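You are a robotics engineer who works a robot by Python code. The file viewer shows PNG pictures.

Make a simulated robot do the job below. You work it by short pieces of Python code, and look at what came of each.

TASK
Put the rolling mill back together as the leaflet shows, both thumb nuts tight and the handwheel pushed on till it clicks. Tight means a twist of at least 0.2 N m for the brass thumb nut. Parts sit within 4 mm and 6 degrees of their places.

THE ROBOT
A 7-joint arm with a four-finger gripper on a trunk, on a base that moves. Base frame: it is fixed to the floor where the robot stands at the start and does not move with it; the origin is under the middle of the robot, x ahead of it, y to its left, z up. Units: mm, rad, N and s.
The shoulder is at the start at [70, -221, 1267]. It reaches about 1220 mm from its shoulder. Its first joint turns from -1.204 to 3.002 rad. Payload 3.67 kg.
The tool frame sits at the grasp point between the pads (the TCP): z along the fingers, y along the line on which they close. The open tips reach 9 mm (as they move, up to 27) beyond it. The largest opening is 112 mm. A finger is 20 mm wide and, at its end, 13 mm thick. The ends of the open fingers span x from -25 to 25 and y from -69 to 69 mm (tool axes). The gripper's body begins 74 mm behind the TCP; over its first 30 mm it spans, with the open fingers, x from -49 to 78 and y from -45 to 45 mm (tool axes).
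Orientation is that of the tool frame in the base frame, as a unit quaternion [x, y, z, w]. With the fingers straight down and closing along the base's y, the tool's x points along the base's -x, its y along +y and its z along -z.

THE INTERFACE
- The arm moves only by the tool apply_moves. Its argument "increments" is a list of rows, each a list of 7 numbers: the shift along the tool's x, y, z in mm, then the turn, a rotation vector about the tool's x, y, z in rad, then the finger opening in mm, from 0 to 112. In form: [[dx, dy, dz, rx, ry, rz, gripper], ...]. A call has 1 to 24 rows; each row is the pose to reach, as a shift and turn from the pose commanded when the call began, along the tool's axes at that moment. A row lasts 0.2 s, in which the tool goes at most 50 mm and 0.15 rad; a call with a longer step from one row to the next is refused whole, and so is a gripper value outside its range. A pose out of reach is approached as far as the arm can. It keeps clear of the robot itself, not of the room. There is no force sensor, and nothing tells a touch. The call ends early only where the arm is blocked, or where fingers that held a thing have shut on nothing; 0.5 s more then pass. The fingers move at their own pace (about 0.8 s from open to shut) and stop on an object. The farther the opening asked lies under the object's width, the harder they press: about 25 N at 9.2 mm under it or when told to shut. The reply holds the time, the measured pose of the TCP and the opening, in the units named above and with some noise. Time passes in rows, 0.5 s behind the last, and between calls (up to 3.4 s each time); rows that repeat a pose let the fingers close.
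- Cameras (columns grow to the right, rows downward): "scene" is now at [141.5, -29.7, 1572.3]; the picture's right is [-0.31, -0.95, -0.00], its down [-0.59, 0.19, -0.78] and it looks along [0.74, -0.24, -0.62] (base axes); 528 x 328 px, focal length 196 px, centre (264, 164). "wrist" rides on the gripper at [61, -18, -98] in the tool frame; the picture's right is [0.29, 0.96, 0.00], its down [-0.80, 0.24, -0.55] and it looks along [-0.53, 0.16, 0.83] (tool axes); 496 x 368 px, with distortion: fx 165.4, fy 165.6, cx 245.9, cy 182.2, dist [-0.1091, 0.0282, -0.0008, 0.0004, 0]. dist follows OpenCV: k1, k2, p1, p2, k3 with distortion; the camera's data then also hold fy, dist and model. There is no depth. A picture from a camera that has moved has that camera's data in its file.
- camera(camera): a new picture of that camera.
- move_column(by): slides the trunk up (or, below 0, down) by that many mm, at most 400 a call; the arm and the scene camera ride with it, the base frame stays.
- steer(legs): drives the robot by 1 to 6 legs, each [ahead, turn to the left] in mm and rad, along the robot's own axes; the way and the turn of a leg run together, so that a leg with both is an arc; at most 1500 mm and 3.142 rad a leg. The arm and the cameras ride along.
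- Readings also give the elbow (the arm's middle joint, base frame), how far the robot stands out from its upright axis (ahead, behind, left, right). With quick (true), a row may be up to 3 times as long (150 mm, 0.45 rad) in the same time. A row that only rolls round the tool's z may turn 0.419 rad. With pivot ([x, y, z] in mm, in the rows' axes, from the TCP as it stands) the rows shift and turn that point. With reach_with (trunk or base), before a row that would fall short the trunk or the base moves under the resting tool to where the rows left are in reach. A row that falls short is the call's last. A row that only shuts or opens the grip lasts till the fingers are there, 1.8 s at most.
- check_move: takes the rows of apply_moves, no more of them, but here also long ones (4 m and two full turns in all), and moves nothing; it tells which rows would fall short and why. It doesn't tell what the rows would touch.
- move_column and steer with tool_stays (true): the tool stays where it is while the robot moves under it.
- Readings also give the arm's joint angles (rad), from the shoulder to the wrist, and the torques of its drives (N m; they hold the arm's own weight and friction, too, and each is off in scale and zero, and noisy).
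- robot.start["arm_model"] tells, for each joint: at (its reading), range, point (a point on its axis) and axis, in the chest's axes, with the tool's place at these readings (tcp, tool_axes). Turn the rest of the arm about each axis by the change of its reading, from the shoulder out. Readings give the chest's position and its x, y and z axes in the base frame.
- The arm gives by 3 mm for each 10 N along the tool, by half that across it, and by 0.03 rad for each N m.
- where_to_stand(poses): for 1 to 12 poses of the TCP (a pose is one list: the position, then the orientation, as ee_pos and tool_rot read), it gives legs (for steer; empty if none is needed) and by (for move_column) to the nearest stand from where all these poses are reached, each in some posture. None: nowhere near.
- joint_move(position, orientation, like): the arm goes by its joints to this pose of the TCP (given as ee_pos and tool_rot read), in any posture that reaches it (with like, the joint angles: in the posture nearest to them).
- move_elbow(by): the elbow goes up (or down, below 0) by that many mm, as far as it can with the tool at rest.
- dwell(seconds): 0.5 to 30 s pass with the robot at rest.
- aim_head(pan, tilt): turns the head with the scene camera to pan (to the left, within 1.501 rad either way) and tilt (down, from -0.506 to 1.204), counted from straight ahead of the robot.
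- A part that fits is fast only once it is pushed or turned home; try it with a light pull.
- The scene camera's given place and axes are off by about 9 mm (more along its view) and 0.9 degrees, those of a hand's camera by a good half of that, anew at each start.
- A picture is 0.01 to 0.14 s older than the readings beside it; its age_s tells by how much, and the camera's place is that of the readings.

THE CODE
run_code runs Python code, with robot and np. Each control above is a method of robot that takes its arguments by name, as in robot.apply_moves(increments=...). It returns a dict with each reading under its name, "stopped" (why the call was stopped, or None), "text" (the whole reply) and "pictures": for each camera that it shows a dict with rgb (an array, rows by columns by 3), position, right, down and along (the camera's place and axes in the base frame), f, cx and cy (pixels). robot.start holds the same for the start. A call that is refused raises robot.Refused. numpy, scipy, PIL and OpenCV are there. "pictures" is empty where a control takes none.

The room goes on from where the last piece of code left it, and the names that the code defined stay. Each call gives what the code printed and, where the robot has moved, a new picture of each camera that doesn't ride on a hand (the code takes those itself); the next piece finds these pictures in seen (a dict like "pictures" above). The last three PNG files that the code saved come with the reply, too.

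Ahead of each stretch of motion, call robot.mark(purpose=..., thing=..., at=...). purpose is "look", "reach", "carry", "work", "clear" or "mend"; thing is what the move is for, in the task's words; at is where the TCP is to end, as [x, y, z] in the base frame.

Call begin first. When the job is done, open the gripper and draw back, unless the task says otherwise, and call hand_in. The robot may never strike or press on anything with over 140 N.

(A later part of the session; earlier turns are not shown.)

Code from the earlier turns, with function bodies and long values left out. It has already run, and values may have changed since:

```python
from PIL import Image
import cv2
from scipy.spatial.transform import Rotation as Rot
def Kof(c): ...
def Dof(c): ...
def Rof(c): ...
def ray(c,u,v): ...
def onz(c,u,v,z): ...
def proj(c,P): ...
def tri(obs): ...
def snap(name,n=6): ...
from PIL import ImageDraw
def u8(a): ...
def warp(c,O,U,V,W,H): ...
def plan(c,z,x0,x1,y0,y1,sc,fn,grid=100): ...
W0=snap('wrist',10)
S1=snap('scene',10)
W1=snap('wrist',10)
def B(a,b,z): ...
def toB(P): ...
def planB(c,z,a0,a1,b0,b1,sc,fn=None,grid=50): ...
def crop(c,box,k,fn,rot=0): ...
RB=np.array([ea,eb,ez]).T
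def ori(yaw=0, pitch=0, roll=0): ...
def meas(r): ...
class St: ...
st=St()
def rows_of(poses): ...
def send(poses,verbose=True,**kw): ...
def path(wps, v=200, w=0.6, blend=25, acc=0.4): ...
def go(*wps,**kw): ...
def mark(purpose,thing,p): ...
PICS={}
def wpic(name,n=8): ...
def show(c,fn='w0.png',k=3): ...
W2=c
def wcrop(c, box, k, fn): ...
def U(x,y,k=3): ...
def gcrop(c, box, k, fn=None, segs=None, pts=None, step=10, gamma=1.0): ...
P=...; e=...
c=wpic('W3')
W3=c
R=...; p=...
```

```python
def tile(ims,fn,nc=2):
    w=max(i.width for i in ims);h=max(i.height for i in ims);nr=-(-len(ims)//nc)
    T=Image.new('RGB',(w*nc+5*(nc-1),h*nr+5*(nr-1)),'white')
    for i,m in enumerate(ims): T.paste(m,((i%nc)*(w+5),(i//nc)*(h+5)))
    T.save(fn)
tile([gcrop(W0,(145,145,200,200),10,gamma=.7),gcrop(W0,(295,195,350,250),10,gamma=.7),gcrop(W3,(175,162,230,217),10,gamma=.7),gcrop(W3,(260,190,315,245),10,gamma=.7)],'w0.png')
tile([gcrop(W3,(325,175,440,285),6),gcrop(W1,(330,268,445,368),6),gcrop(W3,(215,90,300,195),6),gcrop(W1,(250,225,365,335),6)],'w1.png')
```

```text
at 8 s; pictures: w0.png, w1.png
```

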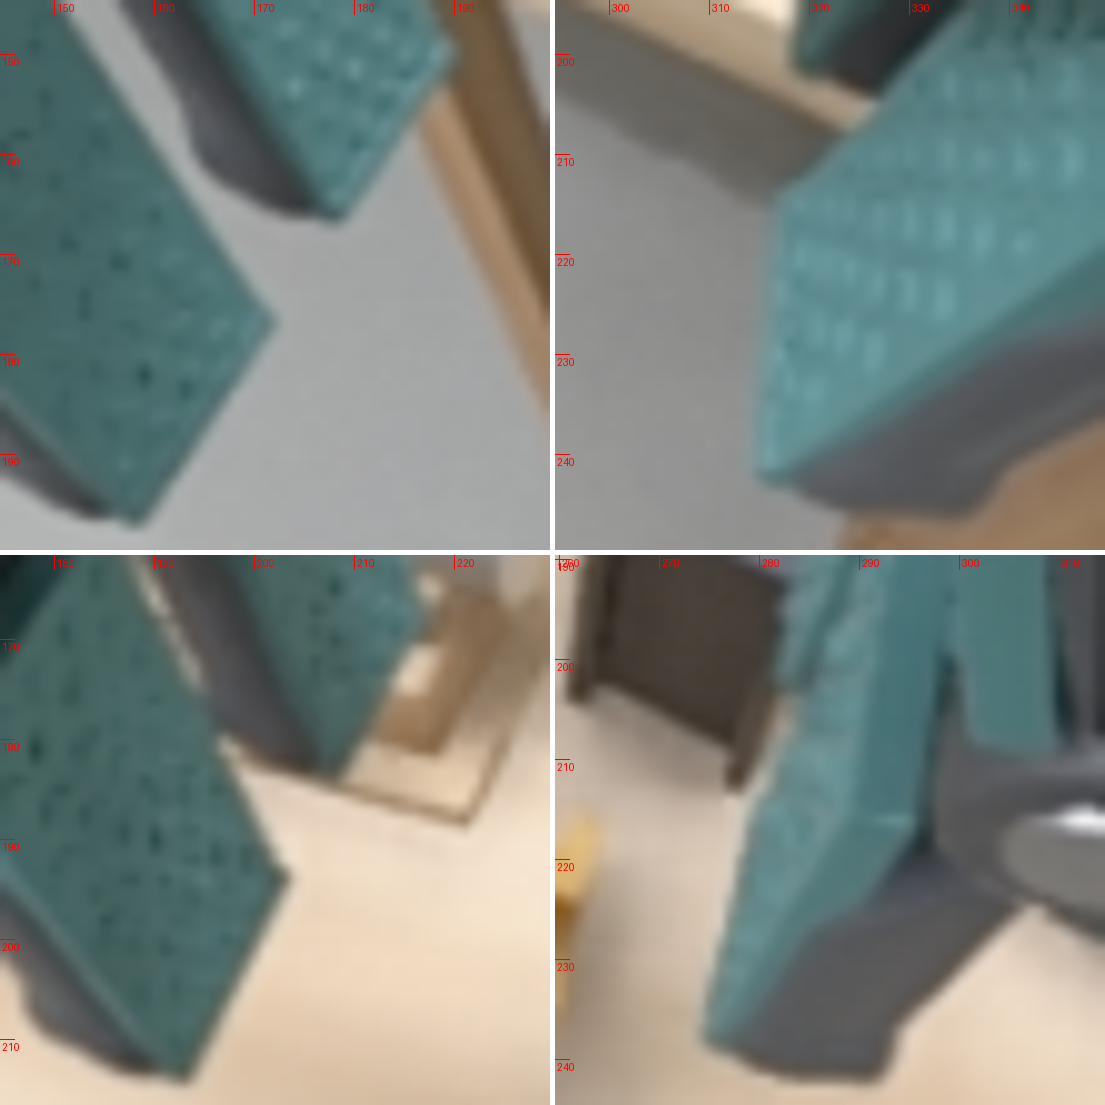

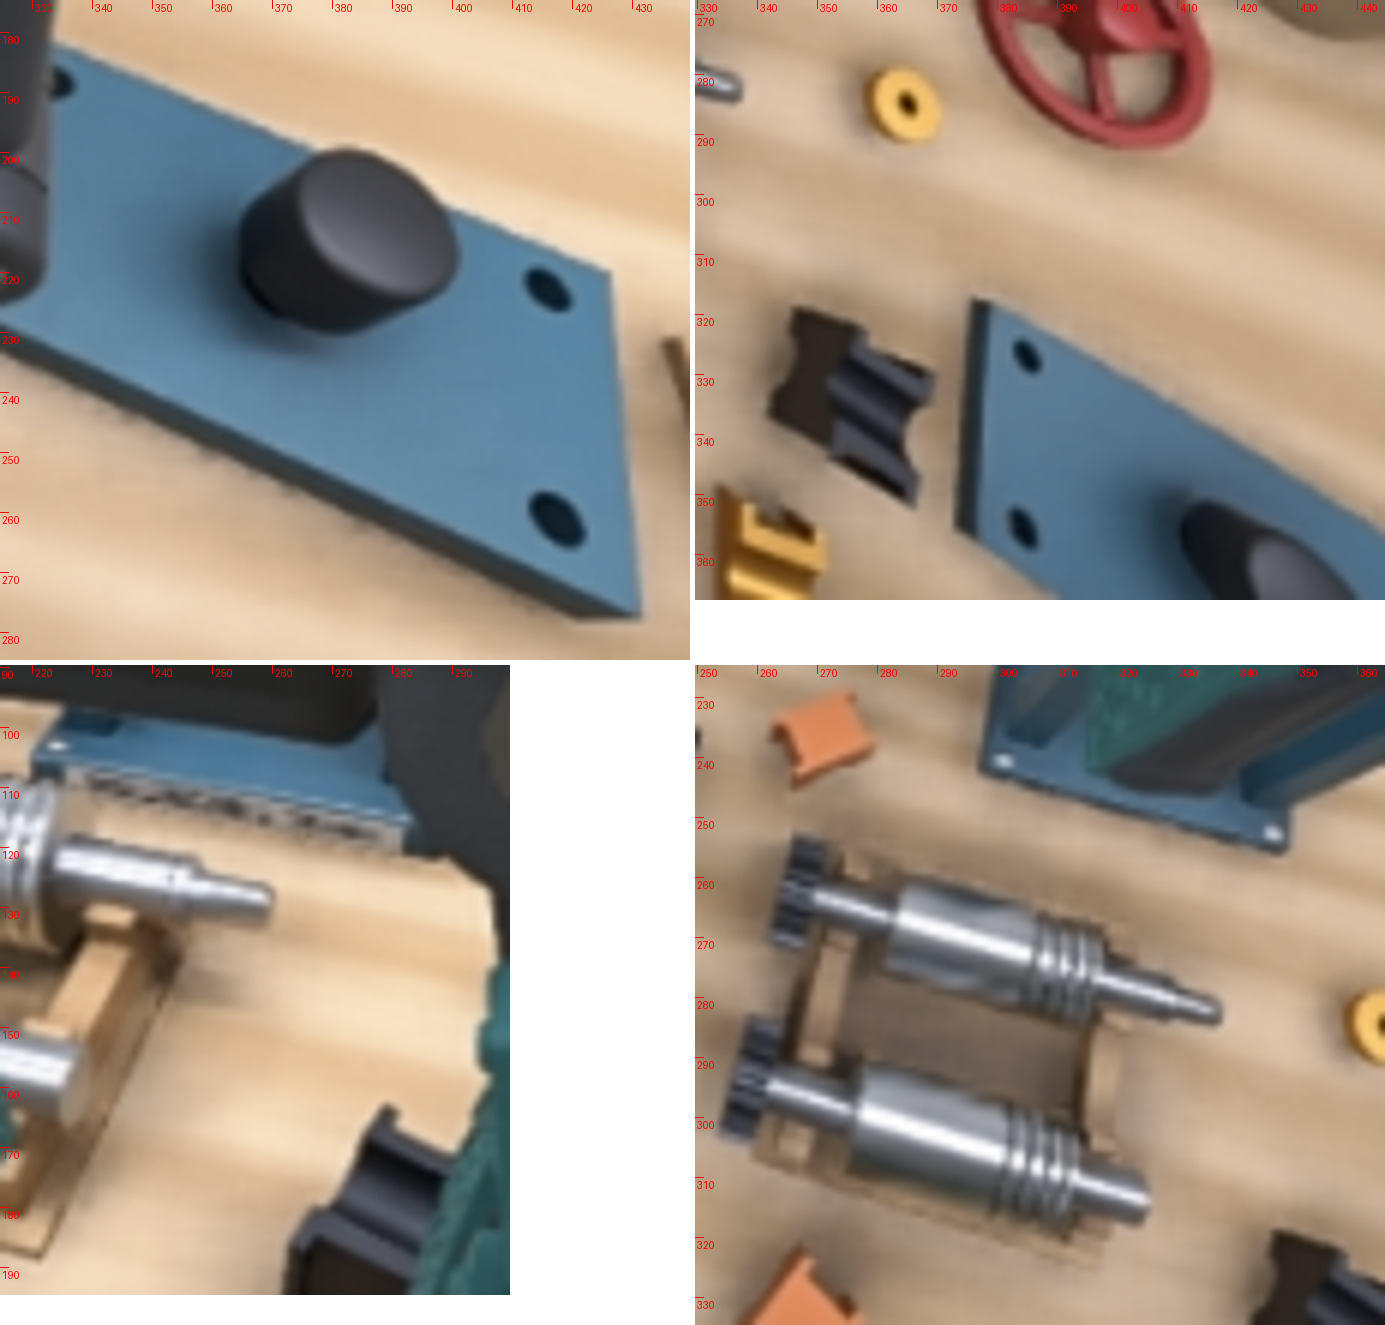

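```python
from scipy.optimize import least_squares
W0['cmd']=meas(robot.start);W0['meas']=meas(robot.start);W0['q']=robot.start['joint angles'];PICS['W0']=W0;W1['q']=W0['q']
RC0=Rot.from_matrix([c['meas'][1].T@RB.T@Rof(c) for c in PICS.values()]).mean().as_matrix(); TC0=np.array([60.7,-18.2,-98.])
print(RC0.T)
def toolpose(c):
    R=Rot.from_matrix(RB.T@Rof(c)@RC0.T).as_matrix(); return toB(c['position'])-R@TC0,R
for n,c in PICS.items(): print(n,toolpose(c)[0],c['meas'][0],c['cmd'][0])
INT={k:W0[k] for k in('f','fy','cx','cy','dist')}
def pj(Pc):  # camera-frame points -> upright px
    c=dict(INT,position=np.zeros(3),right=[1,0,0],down=[0,1,0],along=[0,0,1]); return np.array([495,367])-proj(c,Pc)
FING=[(111.6,25,1,158.75,197.25),(111.6,5,1,172.25,176.55),(111.6,-5,1,178.75,167.05),(111.6,-25,1,190.65,149.25),(111.6,25,-1,314.45,242.35),(111.6,5,-1,316.55,214.45),(111.6,-5,-1,318.05,201.15),
(63.6,25,1,193.65,214.45),(63.6,5,1,203.65,193.85),(63.6,-5,1,208.15,184.15),(63.6,-25,1,216.95,166.55),(63.6,25,-1,273.95,238.25)]
def N(x,y): return ((x+.5)/3-.5,(y+.5)/3-.5)
OBS={'sFL':{'W1':(301.1,240.75),'W2':(223.35,264.65),'W3':(224.4,103.1)},'sFR':{'W1':(345.9,252.6),'W2':(286.35,284.75)},
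'nut':{'W1':(365.1,284.75),'W2':N(937,1014),'W0':(495-80.7,367-176.3)},
'cradle':{'W1':(317.25,325.1),'W3':(221.6,188.1)},'blkRL':{'W1':(358.1,322.25),'W3':(278.9,162.75)},'blkFL':{'W1':(351.75,343.75),'W3':(262.6,185.1)},
'brRL':{'W1':(337.9,350.4),'W3':(241,210)},'brRR':{'W1':(351.1,355.6),'W3':(264.5,216)},
'slit':{'W1':N(510,693),'W2':N(135,719),'W3':N(186,299)},'nut2':{'W2':(54.1,158.6),'W3':N(126,158)},
'hub':{'W1':N(1206,812),'W2':N(1099,934),'W3':N(1090,385)},
'l9':{'W2':N(623,427),'W1':N(851,435)},'lw':{'W2':N(695,527),'W1':N(913,518)},'lw2':{'W2':N(736,450),'W1':N(955,459)},'ln':{'W2':N(1232,419),'W1':N(1458,436)},
'gem':{'W1':N(589,896),'W3':N(84,371)},'red':{'W1':N(631,695),'W2':N(310,731)},'blue':{'W1':N(676,710),'W2':N(360,752)},'cyan':{'W1':N(723,724),'W2':N(413,775)},
'trayFL':{'W1':N(606,719),'W2':N(267,767),'W3':N(307,335)},'padFR':{'W1':N(541,753),'W2':N(124,810),'W3':N(206,358)}}
def campose(c,tc=None,Rc=None):
    p,R=c.get('tool') or toolpose(c); return p+R@(TC if tc is None else tc),R@(RC if Rc is None else Rc)
TC=TC0.copy();RC=RC0.copy()
def wray(c,x,y):
    o,R=campose(c); p=cv2.undistortPointsIter(np.array([[[495-x,367-y]]],float),Kof(INT),Dof(INT),None,None,(3,200,1e-10))[0,0]
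    d=R@np.array([p[0],p[1],1]);return o,d/np.linalg.norm(d)
def wtri(ob):
    A=np.zeros((3,3));b=np.zeros(3)
    for n,xy in ob.items():
        o,d=wray(PICS[n],*xy);M=np.eye(3)-np.outer(d,d);A+=M;b+=M@o
    return np.linalg.solve(A,b)
def wz(c,x,y,z): o,d=wray(c,x,y);return o+d*(z-o[2])/d[2]
def wpj(c,P): o,R=campose(c);return pj((np.atleast_2d(P)-o)@R)
def bundle(usef=True,usep=True):
    names=list(OBS);vs=sorted({v for o in OBS.values() for v in o});gs=sorted({f[0] for f in FING})
    x0=np.concatenate([np.zeros(6),[25,5],[9 if g>110 else 22 for g in gs],np.zeros(3*len(vs)),np.concatenate([wtri(OBS[n]) for n in names])])
    i1=8+len(gs);i2=i1+3*len(vs);tp={v:toolpose(PICS[v]) for v in vs}
    def res(x,rep=False):
        tc=TC0+x[:3];Rc=Rot.from_rotvec(np.radians(x[3:6])).as_matrix()@RC0;out=[x[:3]/5,x[3:6]/.6,[(x[6]-25)/.4,(x[7]-5)/.5,(x[8+gs.index(111.6)]-9)/.4]]
        for g,fx,sy,u,v in FING:
            P=np.array([np.sign(fx)*(x[6] if abs(fx)>10 else x[7]),sy*g/2,x[8+gs.index(g)]]);e=pj((P-tc)@Rc)[0]-(u,v);out.append(e/(.3 if usef else 300))
            if rep: print('f',g,fx,sy,e)
        out.append(x[i1:i2]/.8)
        for i,n in enumerate(names):
            P=x[i2+3*i:i2+3*i+3];es=[]
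            for v,xy in OBS[n].items():
                p,R=tp[v];p=p+x[i1+3*vs.index(v):][:3];e=pj((P-p-R@tc)@(R@Rc))[0]-xy;out.append(e/(.4 if usep else 400));es.append(e)
            if rep: print(n,P,np.round(np.concatenate(es),1))
        return np.concatenate(out)
    s=least_squares(res,x0,loss='soft_l1');sd=np.sqrt(np.diag(np.linalg.pinv(s.jac.T@s.jac)))
    print('dt',s.x[:3],'dr',s.x[3:6],'sd',sd[:6],'fing',s.x[6:i1]);print(vs,s.x[i1:i2].reshape(-1,3))
    return s.x,res
bundle(False,True);bundle(True,False);x,res=bundle();res(x,True);
```

```text
[[ 0.287  0.958 -0.001]
 [-0.798  0.238 -0.554]
 [-0.531  0.159  0.832]]
W1 [ 984.591  181.257 1202.601] [ 984.23   182.455 1202.8  ] [ 983.687  181.584 1202.4  ]
W2 [1020.37    23.807 1100.837] [1019.848   23.765 1101.   ] [1020.   25. 1100.]
W3 [852.945 -50.753 944.242] [851.721 -53.106 943.2  ] [851. -52. 945.]
W0 [ 533.982  273.368 1202.384] [ 534.577  273.599 1202.6  ] [ 534.577  273.599 1202.6  ]
dt [ 1.121 -2.122 -0.968] dr [0.136 0.367 0.446] sd [2.733 5.376 2.739 0.161 0.295 0.163] fing [25.     5.    18.043  9.   ]
['W0', 'W1', 'W2', 'W3'] [[ 0.182  0.11   0.126]
 [-0.429  0.054  0.228]
 [-0.043 -0.063 -0.157]
 [ 0.256 -0.1   -0.196]]
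dt [-0.406 -5.11   3.456] dr [0.403 0.429 0.214] sd [0.988 1.181 0.702 0.467 0.492 0.212] fing [24.766  5.184 23.865  8.982]
['W0', 'W1', 'W2', 'W3'] [[-0. -0.  0.]
 [-0.  0. -0.]
 [-0.  0. -0.]
 [ 0. -0.  0.]]
dt [-0.503 -5.347  3.383] dr [0.264 0.495 0.276] sd [0.55  0.396 0.519 0.156 0.262 0.105] fing [24.789  5.149 23.753  8.923]
['W0', 'W1', 'W2', 'W3'] [[ 0.028 -0.243  0.223]
 [-0.027  0.39   0.247]
 [-0.851  0.466 -0.649]
 [ 0.848 -0.687  0.053]]
f 111.6 25 1 [-0.035  0.317]
f 111.6 5 1 [0.015 0.101]
f 111.6 -5 1 [-0.027 -0.17 ]
f 111.6 -25 1 [-0.741  1.002]
f 111.6 25 -1 [-0.093 -0.243]
f 111.6 5 -1 [ 0.307 -0.377]
f 111.6 -5 -1 [-0.183  0.035]
f 63.6 25 1 [-0.404  0.23 ]
f 63.6 5 1 [ 0.099 -0.223]
f 63.6 -5 1 [ 0.607 -0.441]
f 63.6 -25 1 [0.488 0.152]
f 63.6 25 -1 [0.022 0.118]
sFL [1067.782   57.291  864.683] [ 0.3 -0.1  0.1 -0.  -0.5  0.1]
sFR [1068.49   -62.292  861.291] [ 0. -0. -0.  0.]
nut [1003.078 -110.7    857.269] [-0.8  0.1  0.1 -0.   0.2 -0. ]
cradle [894.908  -7.143 851.808] [-0.2  0.1  0.1 -0.1]
blkRL [923.305 -72.686 893.795] [-0.1  0.   0.  -0. ]
blkFL [887.353 -61.914 894.469] [ 1.5 -0.3 -0.2  0.1]
brRL [865.404 -44.878 868.429] [-0.4  0.2  0.2 -0.1]
brRR [865.737 -71.616 868.304] [ 0.3 -0.2 -0.1  0.1]
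slit [989.592 397.46  873.779] [-0.1 -0.   0.   0.1  0.1 -0.1]
nut2 [1205.976  756.789  860.235] [-0.3 -0.   0.2 -0.1]
hub [1055.209 -192.986  877.221] [-0.4 -0.  -0.1  0.1  0.6 -0.1]
l9 [1233.204  163.014 1019.175] [ 0. -0. -0.  0.]
lw [1207.233   96.019  966.846] [ 0.1 -0.1 -0.1  0.1]
lw2 [1233.534   78.393 1018.672] [-0.2  0.2  0.2 -0.2]
ln [1273.068 -222.147 1095.927] [-0.2  0.1  0.1 -0. ]
gem [877.05  251.62  918.731] [ 0.2 -0.2 -0.1  0.1]
red [1021.783  293.935  869.785] [-0.1  0.1  0.  -0.1]
blue [1021.65   251.057  870.553] [ 0.1 -0.1 -0.   0.1]
cyan [1021.49   208.482  871.3  ] [-0.  0.  0. -0.]
trayFL [997.385 311.479 854.573] [-0.2  0.4 -0.1 -0.2  0.3 -0.1]
padFR [953.017 352.539 859.621] [-0.4  0.   0.   0.2  0.2 -0.3]
at 8 s; pictures: none, as the robot has not moved
```

```python
TC=TC0+x[:3];RC=Rot.from_rotvec(np.radians(x[3:6])).as_matrix()@RC0
AM=robot.start['arm_model']
def fk(q,full=False):
    R=np.eye(3);t=np.zeros(3);pts=[];axs=[]
    for i in range(7):
        a=np.array(AM['axis'][i]);a=a/np.linalg.norm(a);p=np.array(AM['point'][i]);pts.append(R@p+t);axs.append(R@a)
        Ri=Rot.from_rotvec(a*(q[i]-AM['at'][i])).as_matrix();t=t+R@(p-Ri@p);R=R@Ri
    P=R@np.array(AM['tcp'])+t;Rt=R@np.array(AM['tool_axes']).T
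    return (P,Rt,np.array(pts),np.array(axs)) if full else (P,Rt)
CH=toB([398.2,-52.5,1267.4]);RCH=RB.T@Rot.from_euler('z',-np.arctan2(.2564,.9666)).as_matrix()
for n in('W1','W2','W3'):
    c=PICS[n];P,R=fk(c['q']);print(n,CH+RCH@P-c['cmd'][0],np.degrees(Rot.from_matrix(RCH@R@c['cmd'][1].T).as_rotvec()),toolpose(c)[0]-c['cmd'][0],np.degrees(Rot.from_matrix(toolpose(c)[1]@c['cmd'][1].T).as_rotvec()))
print(st.r['text'])
from scipy.ndimage import map_coordinates
def Rz(d): return Rot.from_euler('z',d,degrees=True).as_matrix()
def seg(p,q,n=8,m=.12): return np.array(p,float)+np.linspace(m,1-m,n)[:,None]*(np.array(q,float)-np.array(p,float))
def findedge(c,uv,rng):
    if 'up' not in c: c['up']=(np.clip(c['rgb'][::-1,::-1],0,255)).astype(float)
    t=np.gradient(uv,axis=0);t/=np.linalg.norm(t,axis=1)[:,None]+1e-9;nn=np.stack([-t[:,1],t[:,0]],1)
    s=np.arange(-rng-.75,rng+.76,.125);X=uv[:,None,:]+s[None,:,None]*nn[:,None,:]
    if 'spl' not in c:
        from scipy.ndimage import spline_filter; c['spl']=[spline_filter(c['up'][...,k]) for k in range(3)]
    I=np.stack([map_coordinates(c['spl'][k],[X[...,1],X[...,0]],order=3,prefilter=False) for k in range(3)],-1)
    G=np.linalg.norm(I[:,8:]-I[:,:-8],axis=2);ss=s[4:-4];j=np.argmax(G*np.exp(-(ss/(rng*1.5))**2),1)
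    for _ in range(6):
        ar=np.arange(len(j));jp=np.minimum(j+1,len(ss)-1);jm=np.maximum(j-1,0);j=np.where(G[ar,jp]>G[ar,j],jp,np.where(G[ar,jm]>G[ar,j],jm,j))
    g=G[np.arange(len(j)),j];ok=(j>0)&(j<len(ss)-1)&(g>4)
    return uv+ss[j][:,None]*nn,nn,ok*np.minimum(1,g/20)
def efit(model,x0,sig,rngs=(2.5,1.5,1,1),verbose=True):
    # model(x) -> list of (picture, 3D polyline)
    x0=np.array(x0,float);x=x0.copy();sig=np.array(sig,float)
    for rng in rngs:
        tg=[findedge(c,wpj(c,P),rng) for c,P in model(x)]
        def res(x): return np.concatenate([((wpj(c,P)-t)*n).sum(1)*w/.4 for (c,P),(t,n,w) in zip(model(x),tg)]+[(x-x0)/sig])
        s=least_squares(res,x,loss='soft_l1',x_scale=np.minimum(sig,1));x=s.x
    if verbose: print('fit',x,'\n sd',np.sqrt(np.diag(np.linalg.pinv(s.jac.T@s.jac))),'rms px',round(.4*np.sqrt(np.mean(s.fun[:-len(x)]**2)),2))
    return x
def over(c,edges,k=8,pad=12,gamma=.8,box=None):
    uv=[wpj(c,P) for cc,P in edges if cc is c];A=np.concatenate(uv)
    box=box or (max(0,int(A[:,0].min())-pad),max(0,int(A[:,1].min())-pad),min(496,int(A[:,0].max())+pad),min(368,int(A[:,1].max())+pad))
    return gcrop(c,box,k,segs=[np.array([495,367])-u for u in uv],gamma=gamma)
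def Hpts(L,Wd,l,w): return np.array([[L,Wd],[L,w],[l,w],[l,-w],[L,-w],[L,-Wd],[-L,-Wd],[-L,-w],[-l,-w],[-l,w],[-L,w],[-L,Wd]])/2
def Hloop(a,b,z,yaw,L,Wd,l,w,idx=range(12)):
    p=np.c_[Hpts(L,Wd,l,w),np.zeros(12)]@Rz(yaw).T+[a,b,z];o=[]
    for i in idx:
        ln=np.linalg.norm(Hpts(40,26,30,18)[i]-Hpts(40,26,30,18)[(i+1)%12])
        if i in(5,11): o+=[seg(p[i],p[i]*.76+p[(i+1)%12]*.24,5,.15),seg(p[i]*.24+p[(i+1)%12]*.76,p[(i+1)%12],5,.15)]
        else: o.append(seg(p[i],p[(i+1)%12],max(2,int(ln/2)),.35 if ln<8 else .12))
    return o
for n,c in PICS.items():
    p,R=toolpose(c);c['tool']=((p+c['meas'][0]+c['cmd'][0])/3,R)
m=lambda x:[(W3,e) for e in Hloop(x[0],x[1],868.3,*x[2:])]
xb=efit(m,[844,-58,0,42,26,31,18],[5,5,5,3,3,3,3]);i1=over(W3,m(xb),12)
def frame_edges(x,c,skip=()):
    a,b,z,yaw,sb,slot,pa,pb,zb=x[:9];R=Rz(yaw);T=lambda p:np.array(p,float)@R.T+[a,b,0];o=(campose(c)[0]-[a,b,0])@R;E=[]
    for nm,sa,sg in(('FL',-1,1),('FR',-1,-1),('RL',1,1),('RR',1,-1)):
        a0,a1=sorted([sa*slot/2,sa*(slot/2+pa)]);b0,b1=sg*sb/2-pb/2,sg*sb/2+pb/2
        d={'tf':([a0,b0,z],[a0,b1,z]),'tl':([a0,b1,z],[a1,b1,z]),'tr':([a0,b0,z],[a1,b0,z]),'tb1':([a1,b0,z],[a1,b0+3.5,z]),'tb2':([a1,b1-3.5,z],[a1,b1,z]),
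           'vl':([a1 if o[1]>b1 else a0,b1,z],[a1 if o[1]>b1 else a0,b1,z-(80 if sa<0 else 15)]),'vr':([a1 if o[1]<b0 else a0,b0,z],[a1 if o[1]<b0 else a0,b0,z-(80 if sa<0 else 15)])}
        if sa<0: d['bf']=([a0,b0,zb],[a0,b1,zb])
        for k,(p,q) in d.items():
            if nm in skip or nm+k in skip or k in skip: continue
            E.append((c,seg(T(p),T(q),2 if k[:2]=='tb' else 7,.2)))
    return E
for n,xy in(('FLl',(224.8,221.7)),('FLr',(235,224.6)),('FRl',(296,242.6)),('FRr',(308.3,245.5)),('RLl',(235.6,200.8)),('RLr',(245.5,203.4)),('RRl',(297.5,216.5)),('RRr',(308.7,219.8))): print(n,wz(W2,*xy,972))
m=lambda x:frame_edges(x,W2,('FLvr','FRvl'))
xf=efit(m,[1111,-2.5,972,0,104,32,18,16,860],[5,5,.01,2,5,3,3,3,5]);tile([i1,over(W2,m(xf),8)],'w0.png')
```

```text
W1 [ 0.897 -1.429  1.562] [ 0.053 -0.149 -0.076] [ 0.904 -0.328  0.201] [-0.006 -0.121  0.016]
W2 [ 0.687 -2.617  0.818] [ 0.099 -0.101  0.034] [ 0.37  -1.193  0.837] [ 0.005 -0.104  0.068]
W3 [ 2.197  0.355 -0.682] [-0.071  0.04   0.238] [ 1.945  1.247 -0.758] [-0.122  0.112  0.317]
clock: 8.5
ee_pos: [808.9, -271.9, 943.2]
tool_rot: [0.128, 0.992, -0.001, -0.001]
opening: 63.6
joint angles: [2.471, -0.178, 0.232, 2.438, -0.541, -0.017, 0.831]
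joint torques: [31.7, 4.52, 0.95, -1.46, 0.35, 0.43, -0.14]
elbow: [770.5, -274.6, 1642.6]
joints allow a turn about the tool's z of: [4.014, -4.712]
trunk travel left (down, up): [-715.0, 125.0]
robot x, y, heading: [394.4, -54.1, -0.259]
stands out: [522.0, 280.0, 300.0, 300.0]
chest position: [398.5, -53.4, 1267.9]
chest axes: [[0.9666, -0.2564, -0.0002], [0.2564, 0.9666, 0.0006], [0.0, -0.0006, 1.0]]
head pan, tilt: [-0.052, 0.799]
fit [844.579 -59.072  -0.034  38.14   26.436  29.283  18.878] 
 sd [0.096 0.103 0.345 0.378 0.234 0.216 0.408] rms px 0.27
FLl [1082.417   60.371  972.   ]
FLr [1082.581   44.219  972.   ]
FRl [1081.092  -47.247  972.   ]
FRr [1081.767  -64.94   972.   ]
RLl [1131.523   60.2    972.   ]
RLr [1131.635   42.362  972.   ]
RRl [1132.901  -47.022  972.   ]
RRr [1131.965  -65.768  972.   ]
fit [1115.022   -2.161  972.      -0.228  107.404   31.118   17.678   19.088  855.653] 
 sd [0.173 0.099 0.01  0.113 0.213 0.436 0.337 0.213 0.619] rms px 0.39
at 8 s; pictures: w0.png
```

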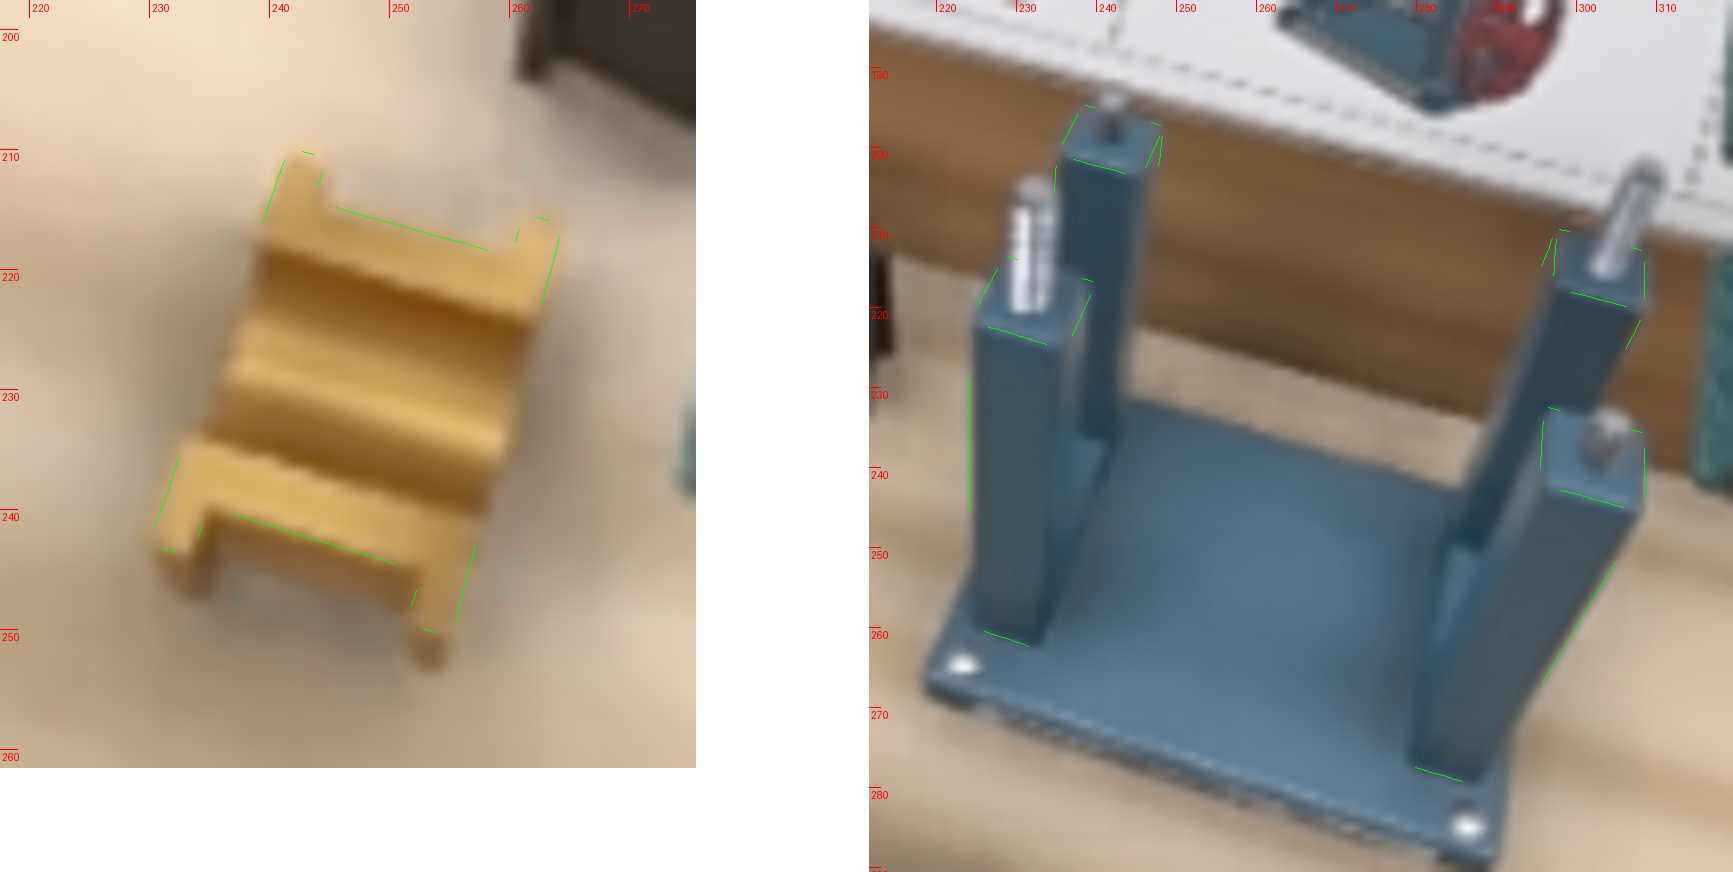

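```python
for n,c in PICS.items(): c.pop('tool',None)
def wa(c,x,y,a): o,d=wray(c,x,y);return o+d*(a-o[0])/d[0]
def wb(c,x,y,b): o,d=wray(c,x,y);return o+d*(b-o[1])/d[1]
for n in('sFL','sFR','brRL','brRR','cradle','blkRL'): print(n,wtri(OBS[n]))
m=lambda x:frame_edges(x,W2,('FLvr','FRvl'))+frame_edges(x,W1,('RL','RR','FLtf','FLtl','FLtr','tb1','tb2','FLvr','FLvl','FRvl'))
xf=efit(m,[1113,-2.5,974,0,106,31,18,18,859],[5,5,5,2,5,3,3,3,5]);tile([over(W1,m(xf),8),over(W2,m(xf),8)],'w0.png')
a=xf[0]
print('slot bottom',wa(W2,239.5,236.3,a+15.3),wa(W2,286.2,250.1,a+15.3))
print('stud tops',wa(W2,232.3,205.8,a-24),wa(W2,308.7,203.3,a+24),'pins',wa(W2,304.2,234.8,a-24),wa(W2,242,193.7,a+24))
m=lambda x:[(W3,e) for e in Hloop(x[0],x[1],868.3,*x[2:])]
xb=efit(m,[845,-58,0,38,26,29,19],[5,5,5,3,3,3,3])
print('block bottom',wa(W3,233.3,247.3,xb[0]-19),wa(W3,253.2,253.5,xb[0]-19),wa(W3,261.5,204.4,888.5))
```

```text
sFL [1068.107   57.388  864.356]
sFR [1068.73   -62.513  861.959]
brRL [865.189 -44.853 868.826]
brRR [865.252 -71.209 868.162]
cradle [894.554  -7.013 852.086]
blkRL [923.087 -72.471 893.662]
fit [1110.042   -2.438  977.848   -0.3    104.337   30.28    17.289   18.382  864.756] 
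 sd [0.566 0.099 0.589 0.104 0.425 0.435 0.334 0.197 1.032] rms px 0.39
slot bottom [1125.342   44.997  884.633] [1125.342  -51.016  883.549]
stud tops [1086.042   50.452 1006.244] [1134.042  -55.693 1004.506] pins [1086.042  -54.503  987.531] [1134.042   50.233  989.739]
fit [845.661 -57.851  -0.027  38.079  26.437  29.269  18.943] 
 sd [0.096 0.103 0.343 0.377 0.233 0.215 0.402] rms px 0.27
block bottom [826.661 -46.622 849.958] [826.661 -69.565 850.056] [888.5   -63.054 846.711]
at 8 s; pictures: w0.png
```

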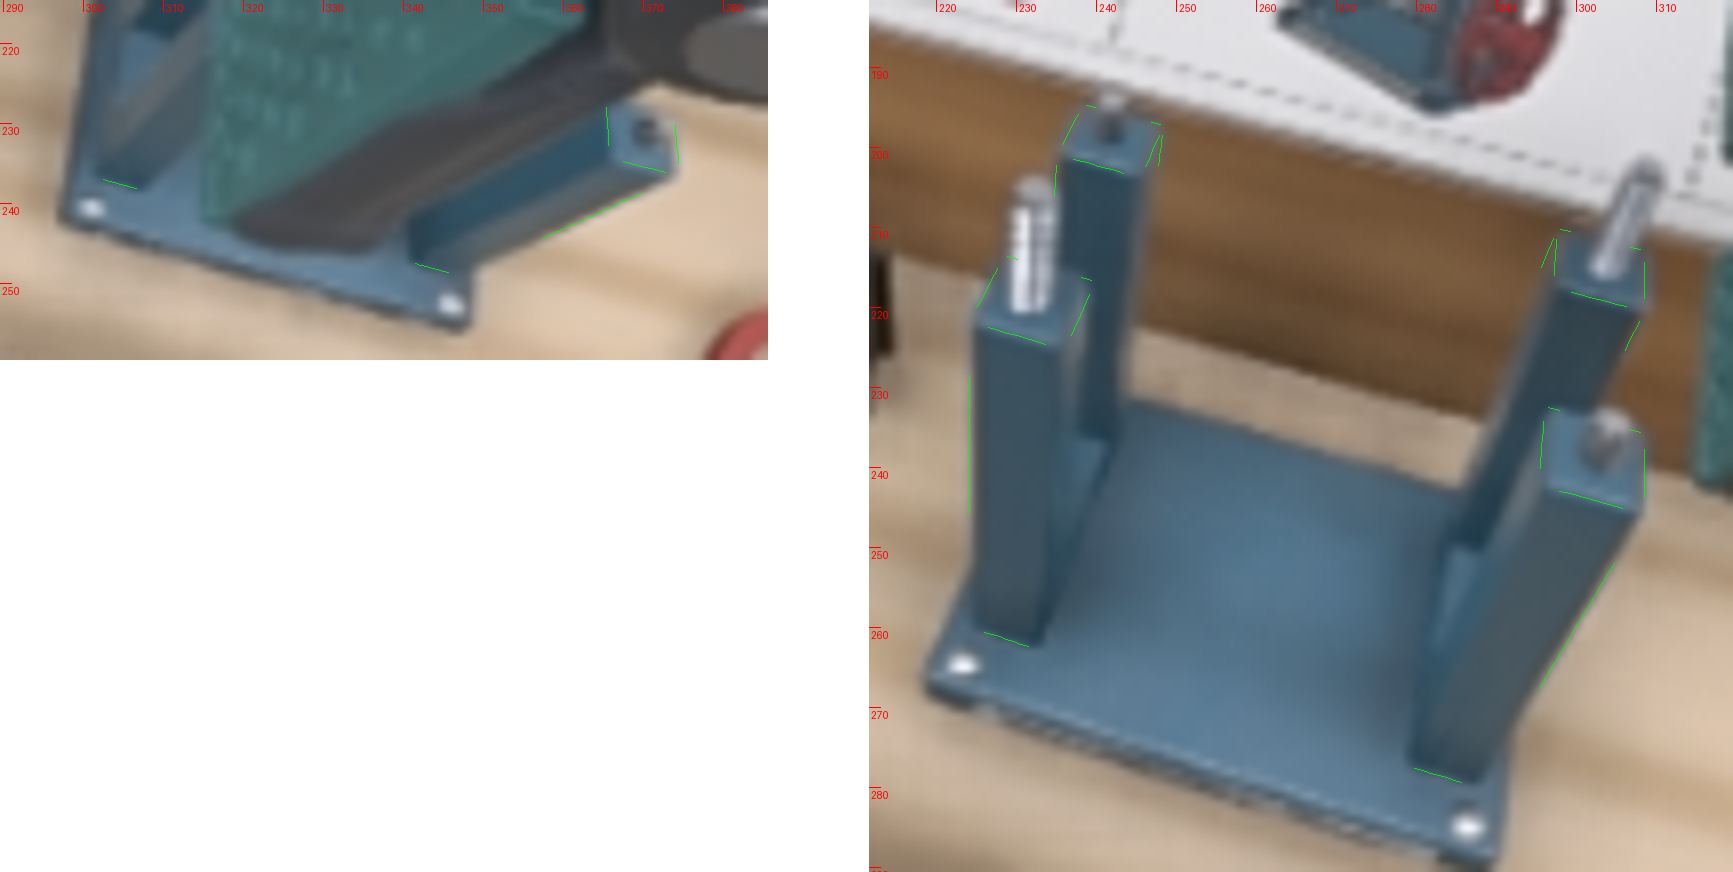

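```python
TOOL={'tool':(np.zeros(3),np.eye(3))}
def sym(l,r):
    o,d1=wray(TOOL,*l);o,d2=wray(TOOL,*r);M=np.diag([1,-1,1]);A=np.c_[d1,-M@d2];t,e=np.linalg.lstsq(A,M@o-o,rcond=None)[:2];return o+t[0]*d1,np.sqrt(e)
print('knuckle',sym(N(306,226),N(948,307)))
print('joint open',sym(N(280,434),N(1171,662)),'joint 64',sym(N(433,519),N(944,660)))
for xx in(20,25,30,35): print(xx,wa(TOOL,*N(640,286),xx),wa(TOOL,*N(805,309),xx),wa(TOOL,*N(445,262),xx))
print(wa(TOOL,*N(950,394),27))
print('prox pad',wa(TOOL,*N(915,460),25),wa(TOOL,*N(887,460),25),wa(TOOL,*N(905,626),25),wa(TOOL,*N(868,648),25))
tile([gcrop(W3,(60,20,400,260),4,gamma=.5)],'w0.png',1)
crop(S1,(165,55,245,155),11,'s0.png')
```

```text
knuckle (array([ 26.683,  27.558, -77.232]), array([0.028]))
joint open (array([ 26.995,  65.832, -43.425]), array([1.174])) joint 64 (array([ 27.182,  43.288, -28.73 ]), array([0.806]))
20 [ 20.     -1.371 -71.285] [ 20.    -16.86  -71.431] [ 20.     20.665 -71.45 ]
25 [ 25.     -4.13  -74.187] [ 25.    -17.692 -74.315] [ 25.     15.166 -74.331]
30 [ 30.     -6.888 -77.089] [ 30.    -18.524 -77.199] [ 30.      9.666 -77.213]
35 [ 35.     -9.647 -79.991] [ 35.    -19.356 -80.083] [ 35.      4.167 -80.095]
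[ 27.    -29.727 -70.807]
prox pad [ 25.    -29.366 -61.563] [ 25.    -26.908 -60.796] [ 25.    -36.812 -30.024] [ 25.    -33.531 -19.74 ]
at 8 s; pictures: w0.png, s0.png
```

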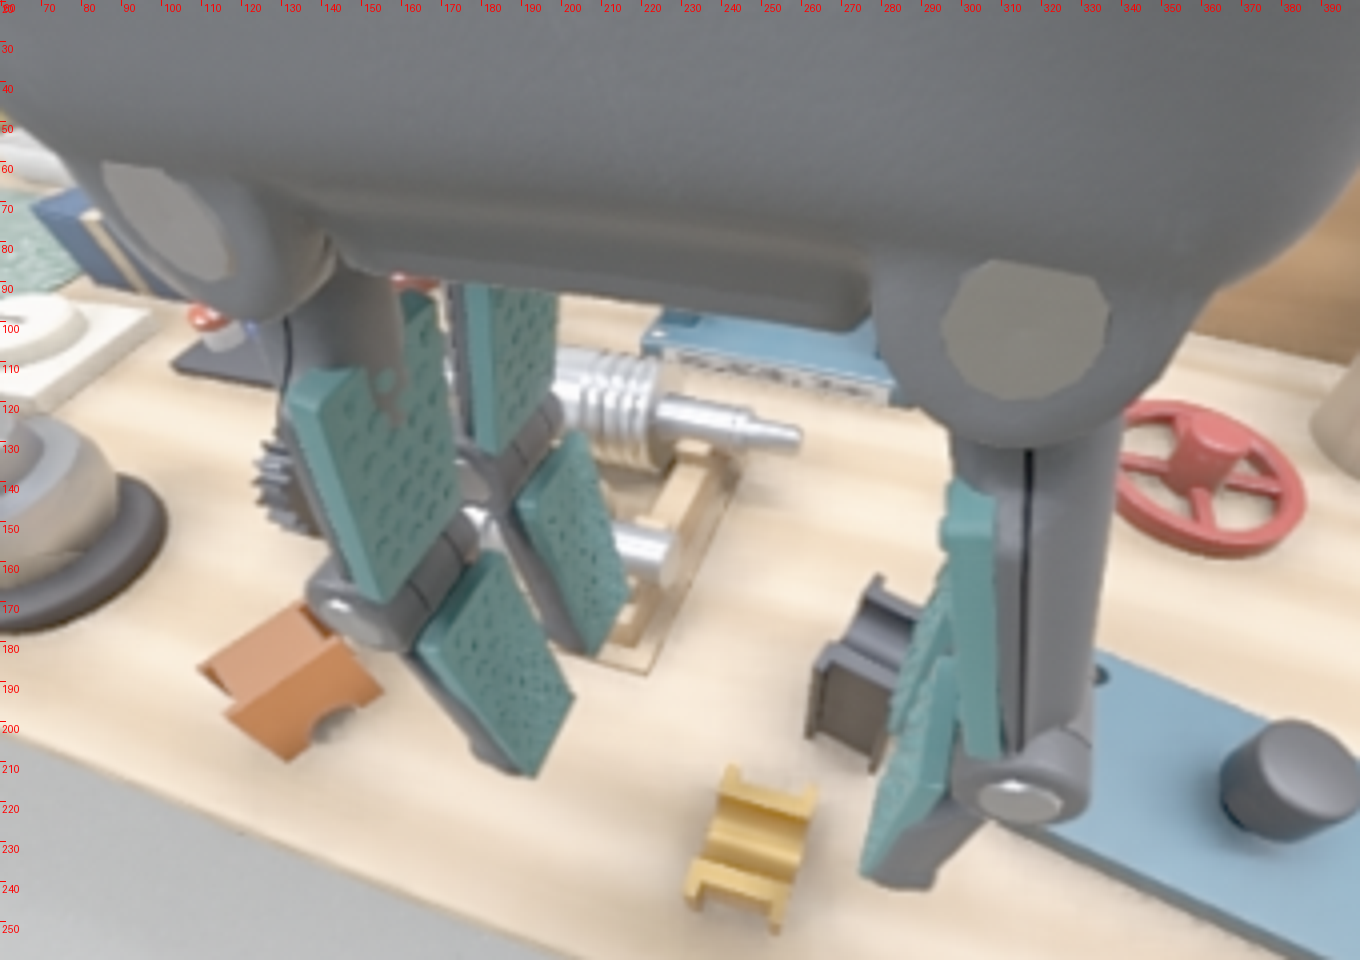

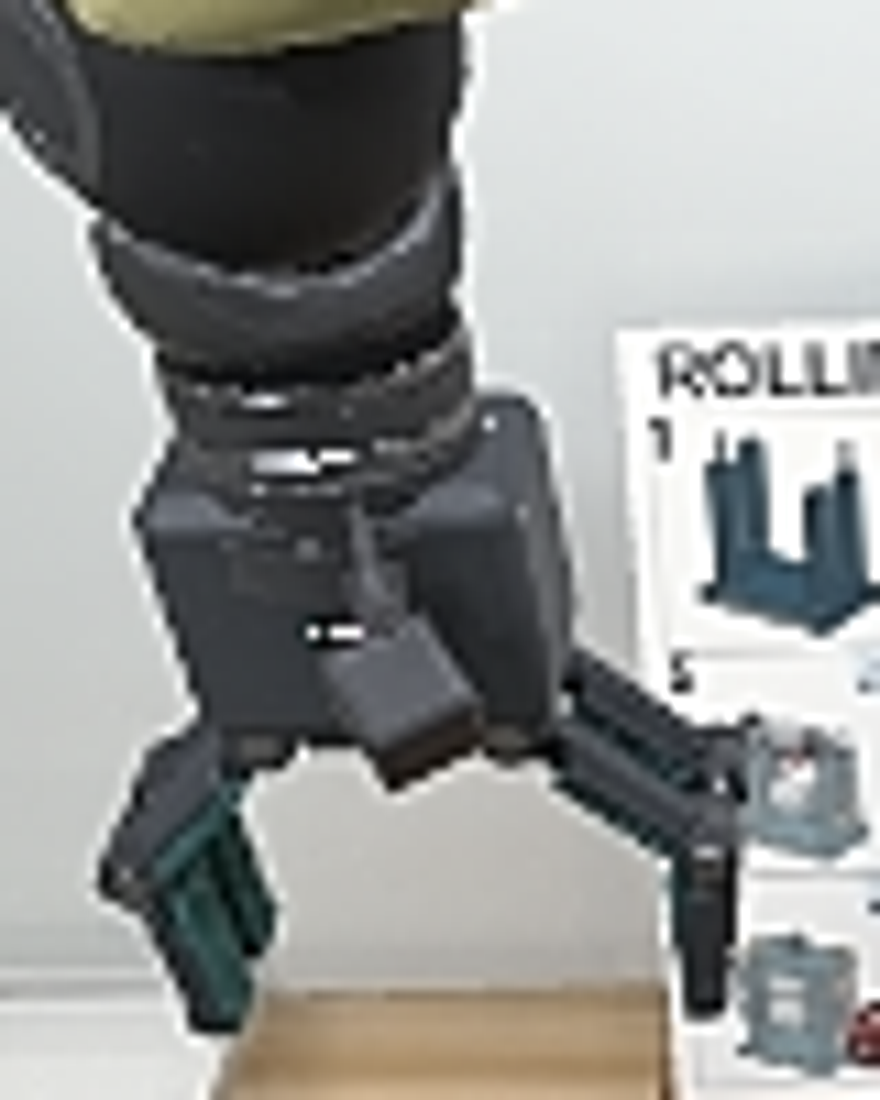

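```python
def tipz(g): return -77.2+np.sqrt(51.1**2-(g/2+10.8-27.5)**2)+52.4
def true_pose():
    return toolpose(robot.camera(camera='wrist')['pictures']['wrist'])
def rep():
    p,R=true_pose();e=p-st.p;er=np.degrees(Rot.from_matrix(R@st.R.T).as_rotvec());print('  cam-pose',p,'err',e,'rot',er);return e,er
mark('reach','first brass bearing block',(845,-58.5,886))
r=go(((844.7,-58.6,905),ori(-.2),42,120),((844.7,-58.6,886),None,42,60));rep()
W4=wpic('W4');show(W4)
m=lambda x:[(c,e) for c in(W3,W4) for e in Hloop(*x,idx=range(12) if c is W3 else (0,1,2,3,7,8,9,10,11))]
xb=efit(m,[845.6,-57.9,868.3,0,38,26.4,29.3,19],[5,5,5,5,3,3,3,3]);tile([over(W3,m(xb),12),over(W4,m(xb),10)],'w1.png')
```

```text
t 10.0 cmd [844.7 -58.6 886. ] err [ 1.915 -0.948  0.6  ] rot [-0.084 -0.242 -0.19 ] open 41.5 
  q [2.337, -0.274, 0.161, 2.419, -0.511, 0.136, 0.826] tau [33.67, 6.32, -0.37, 1.0, 0.33, 0.55, -0.22]
  cam-pose [847.328 -58.468 885.203] err [ 2.628  0.132 -0.797] rot [-0.065 -0.209 -0.07 ]
fit [845.943 -58.186 867.869  -0.291  38.102  25.93   29.258  18.788] 
 sd [0.252 0.128 0.553 0.307 0.331 0.281 0.185 0.365] rms px 0.37
at 10 s; pictures: scene, w0.png, w1.png
```

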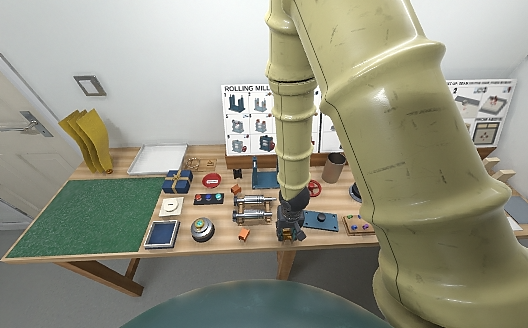

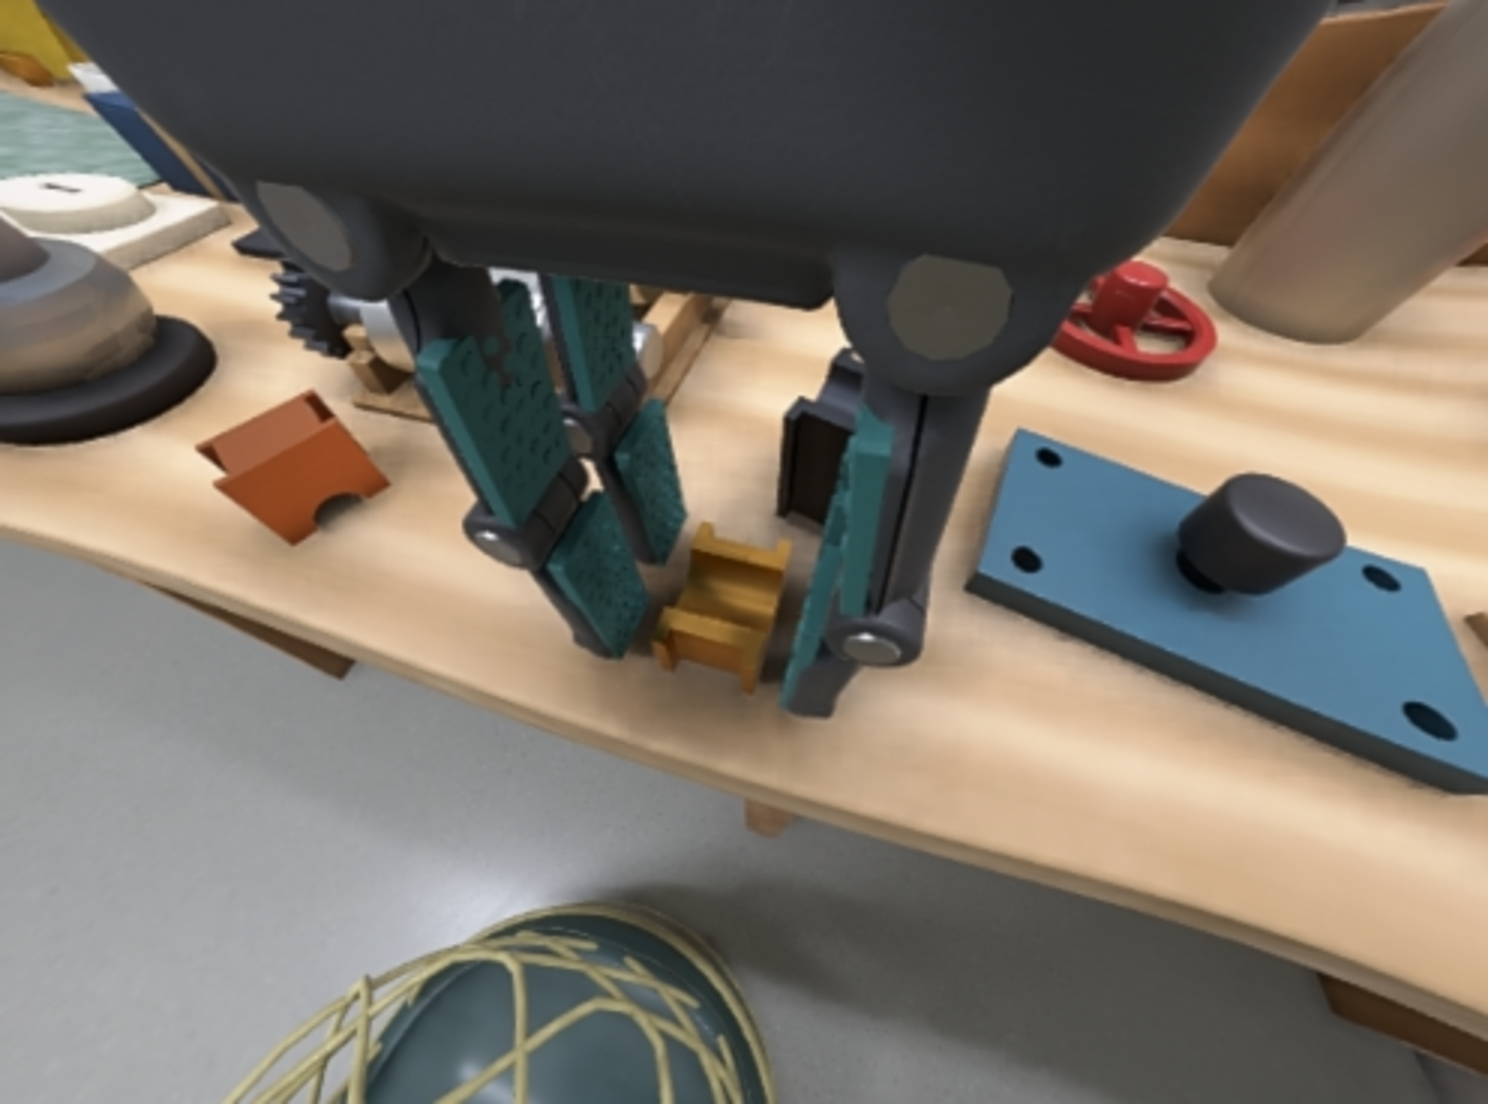

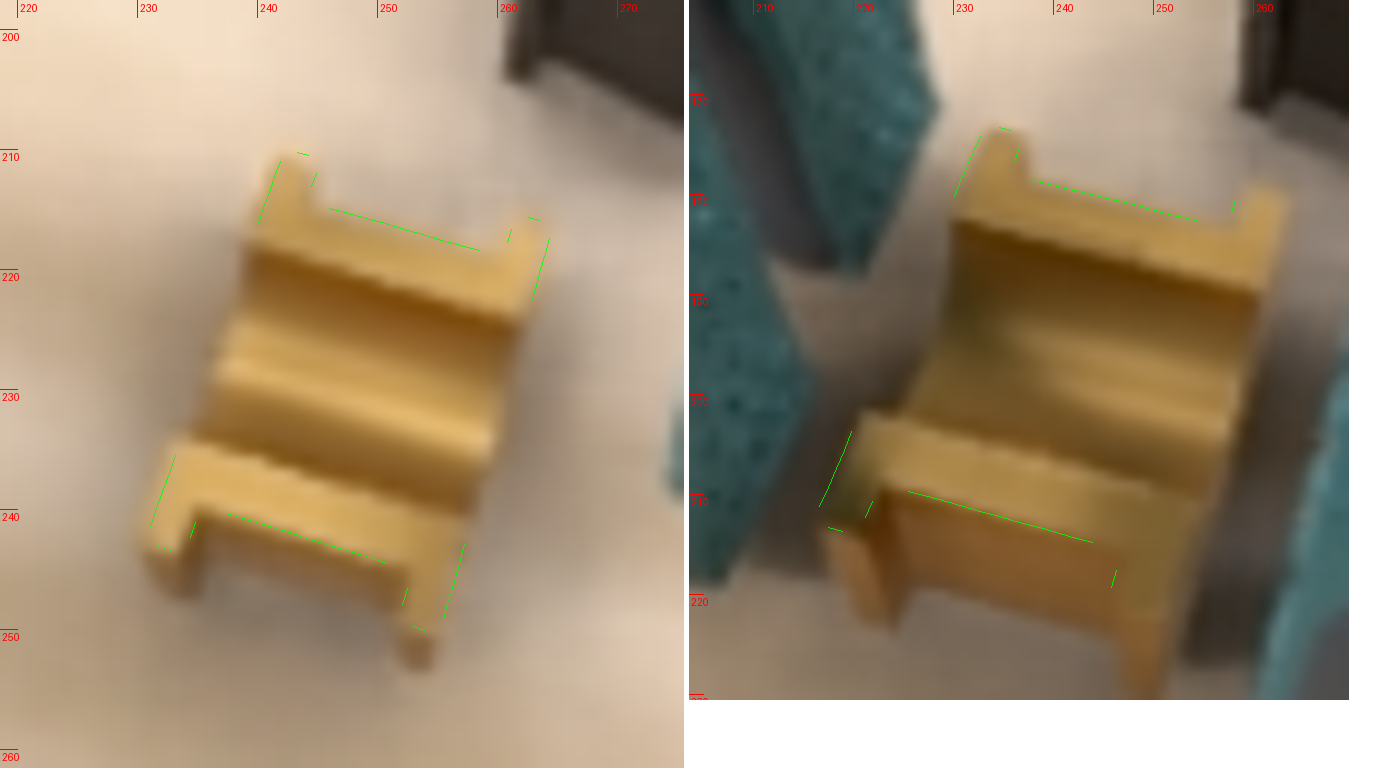

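```python
def grip(g): return send([(st.p,st.R,g)])
r=grip(12);rep();W5=wpic('W5')
mark('carry','first brass bearing block',(1110,-54.5,933))
r=go(((846,-58.5,925),None,None,150),((1040,-55,1045),None,None,220),((1109,-54,1040),ori(-.3),None,150));rep()
W6=wpic('W6');show(W6)
tile([gcrop(W5,(195,150,295,250),7,gamma=.7),gcrop(W6,(195,150,295,250),7,gamma=.7)],'w1.png')
```

```text
t 10.6 cmd [844.7 -58.6 886. ] err [ 1.162 -0.839 -0.3  ] rot [ 0.044 -0.341 -0.19 ] open 26.1 
  q [2.337, -0.274, 0.161, 2.421, -0.511, 0.138, 0.826] tau [34.01, 5.94, -0.32, 0.62, 0.28, 0.63, -0.1]
  cam-pose [844.77  -59.205 884.126] err [ 0.07  -0.605 -1.874] rot [-0.141 -0.253 -0.074]
t 13.4 cmd [1109.  -54. 1040.] err [ 0.386 -0.929  0.1  ] rot [ 0.044 -0.341 -0.09 ] open 26.1 
  q [2.405, 0.126, 0.332, 1.88, -0.541, -0.639, 0.627] tau [43.61, -1.61, 7.36, -9.86, 0.2, 0.53, -0.13]
  cam-pose [1110.751  -54.906 1040.205] err [ 1.751 -0.906  0.205] rot [-0.088 -0.312  0.115]
at 13 s; pictures: scene, w0.png, w1.png
```

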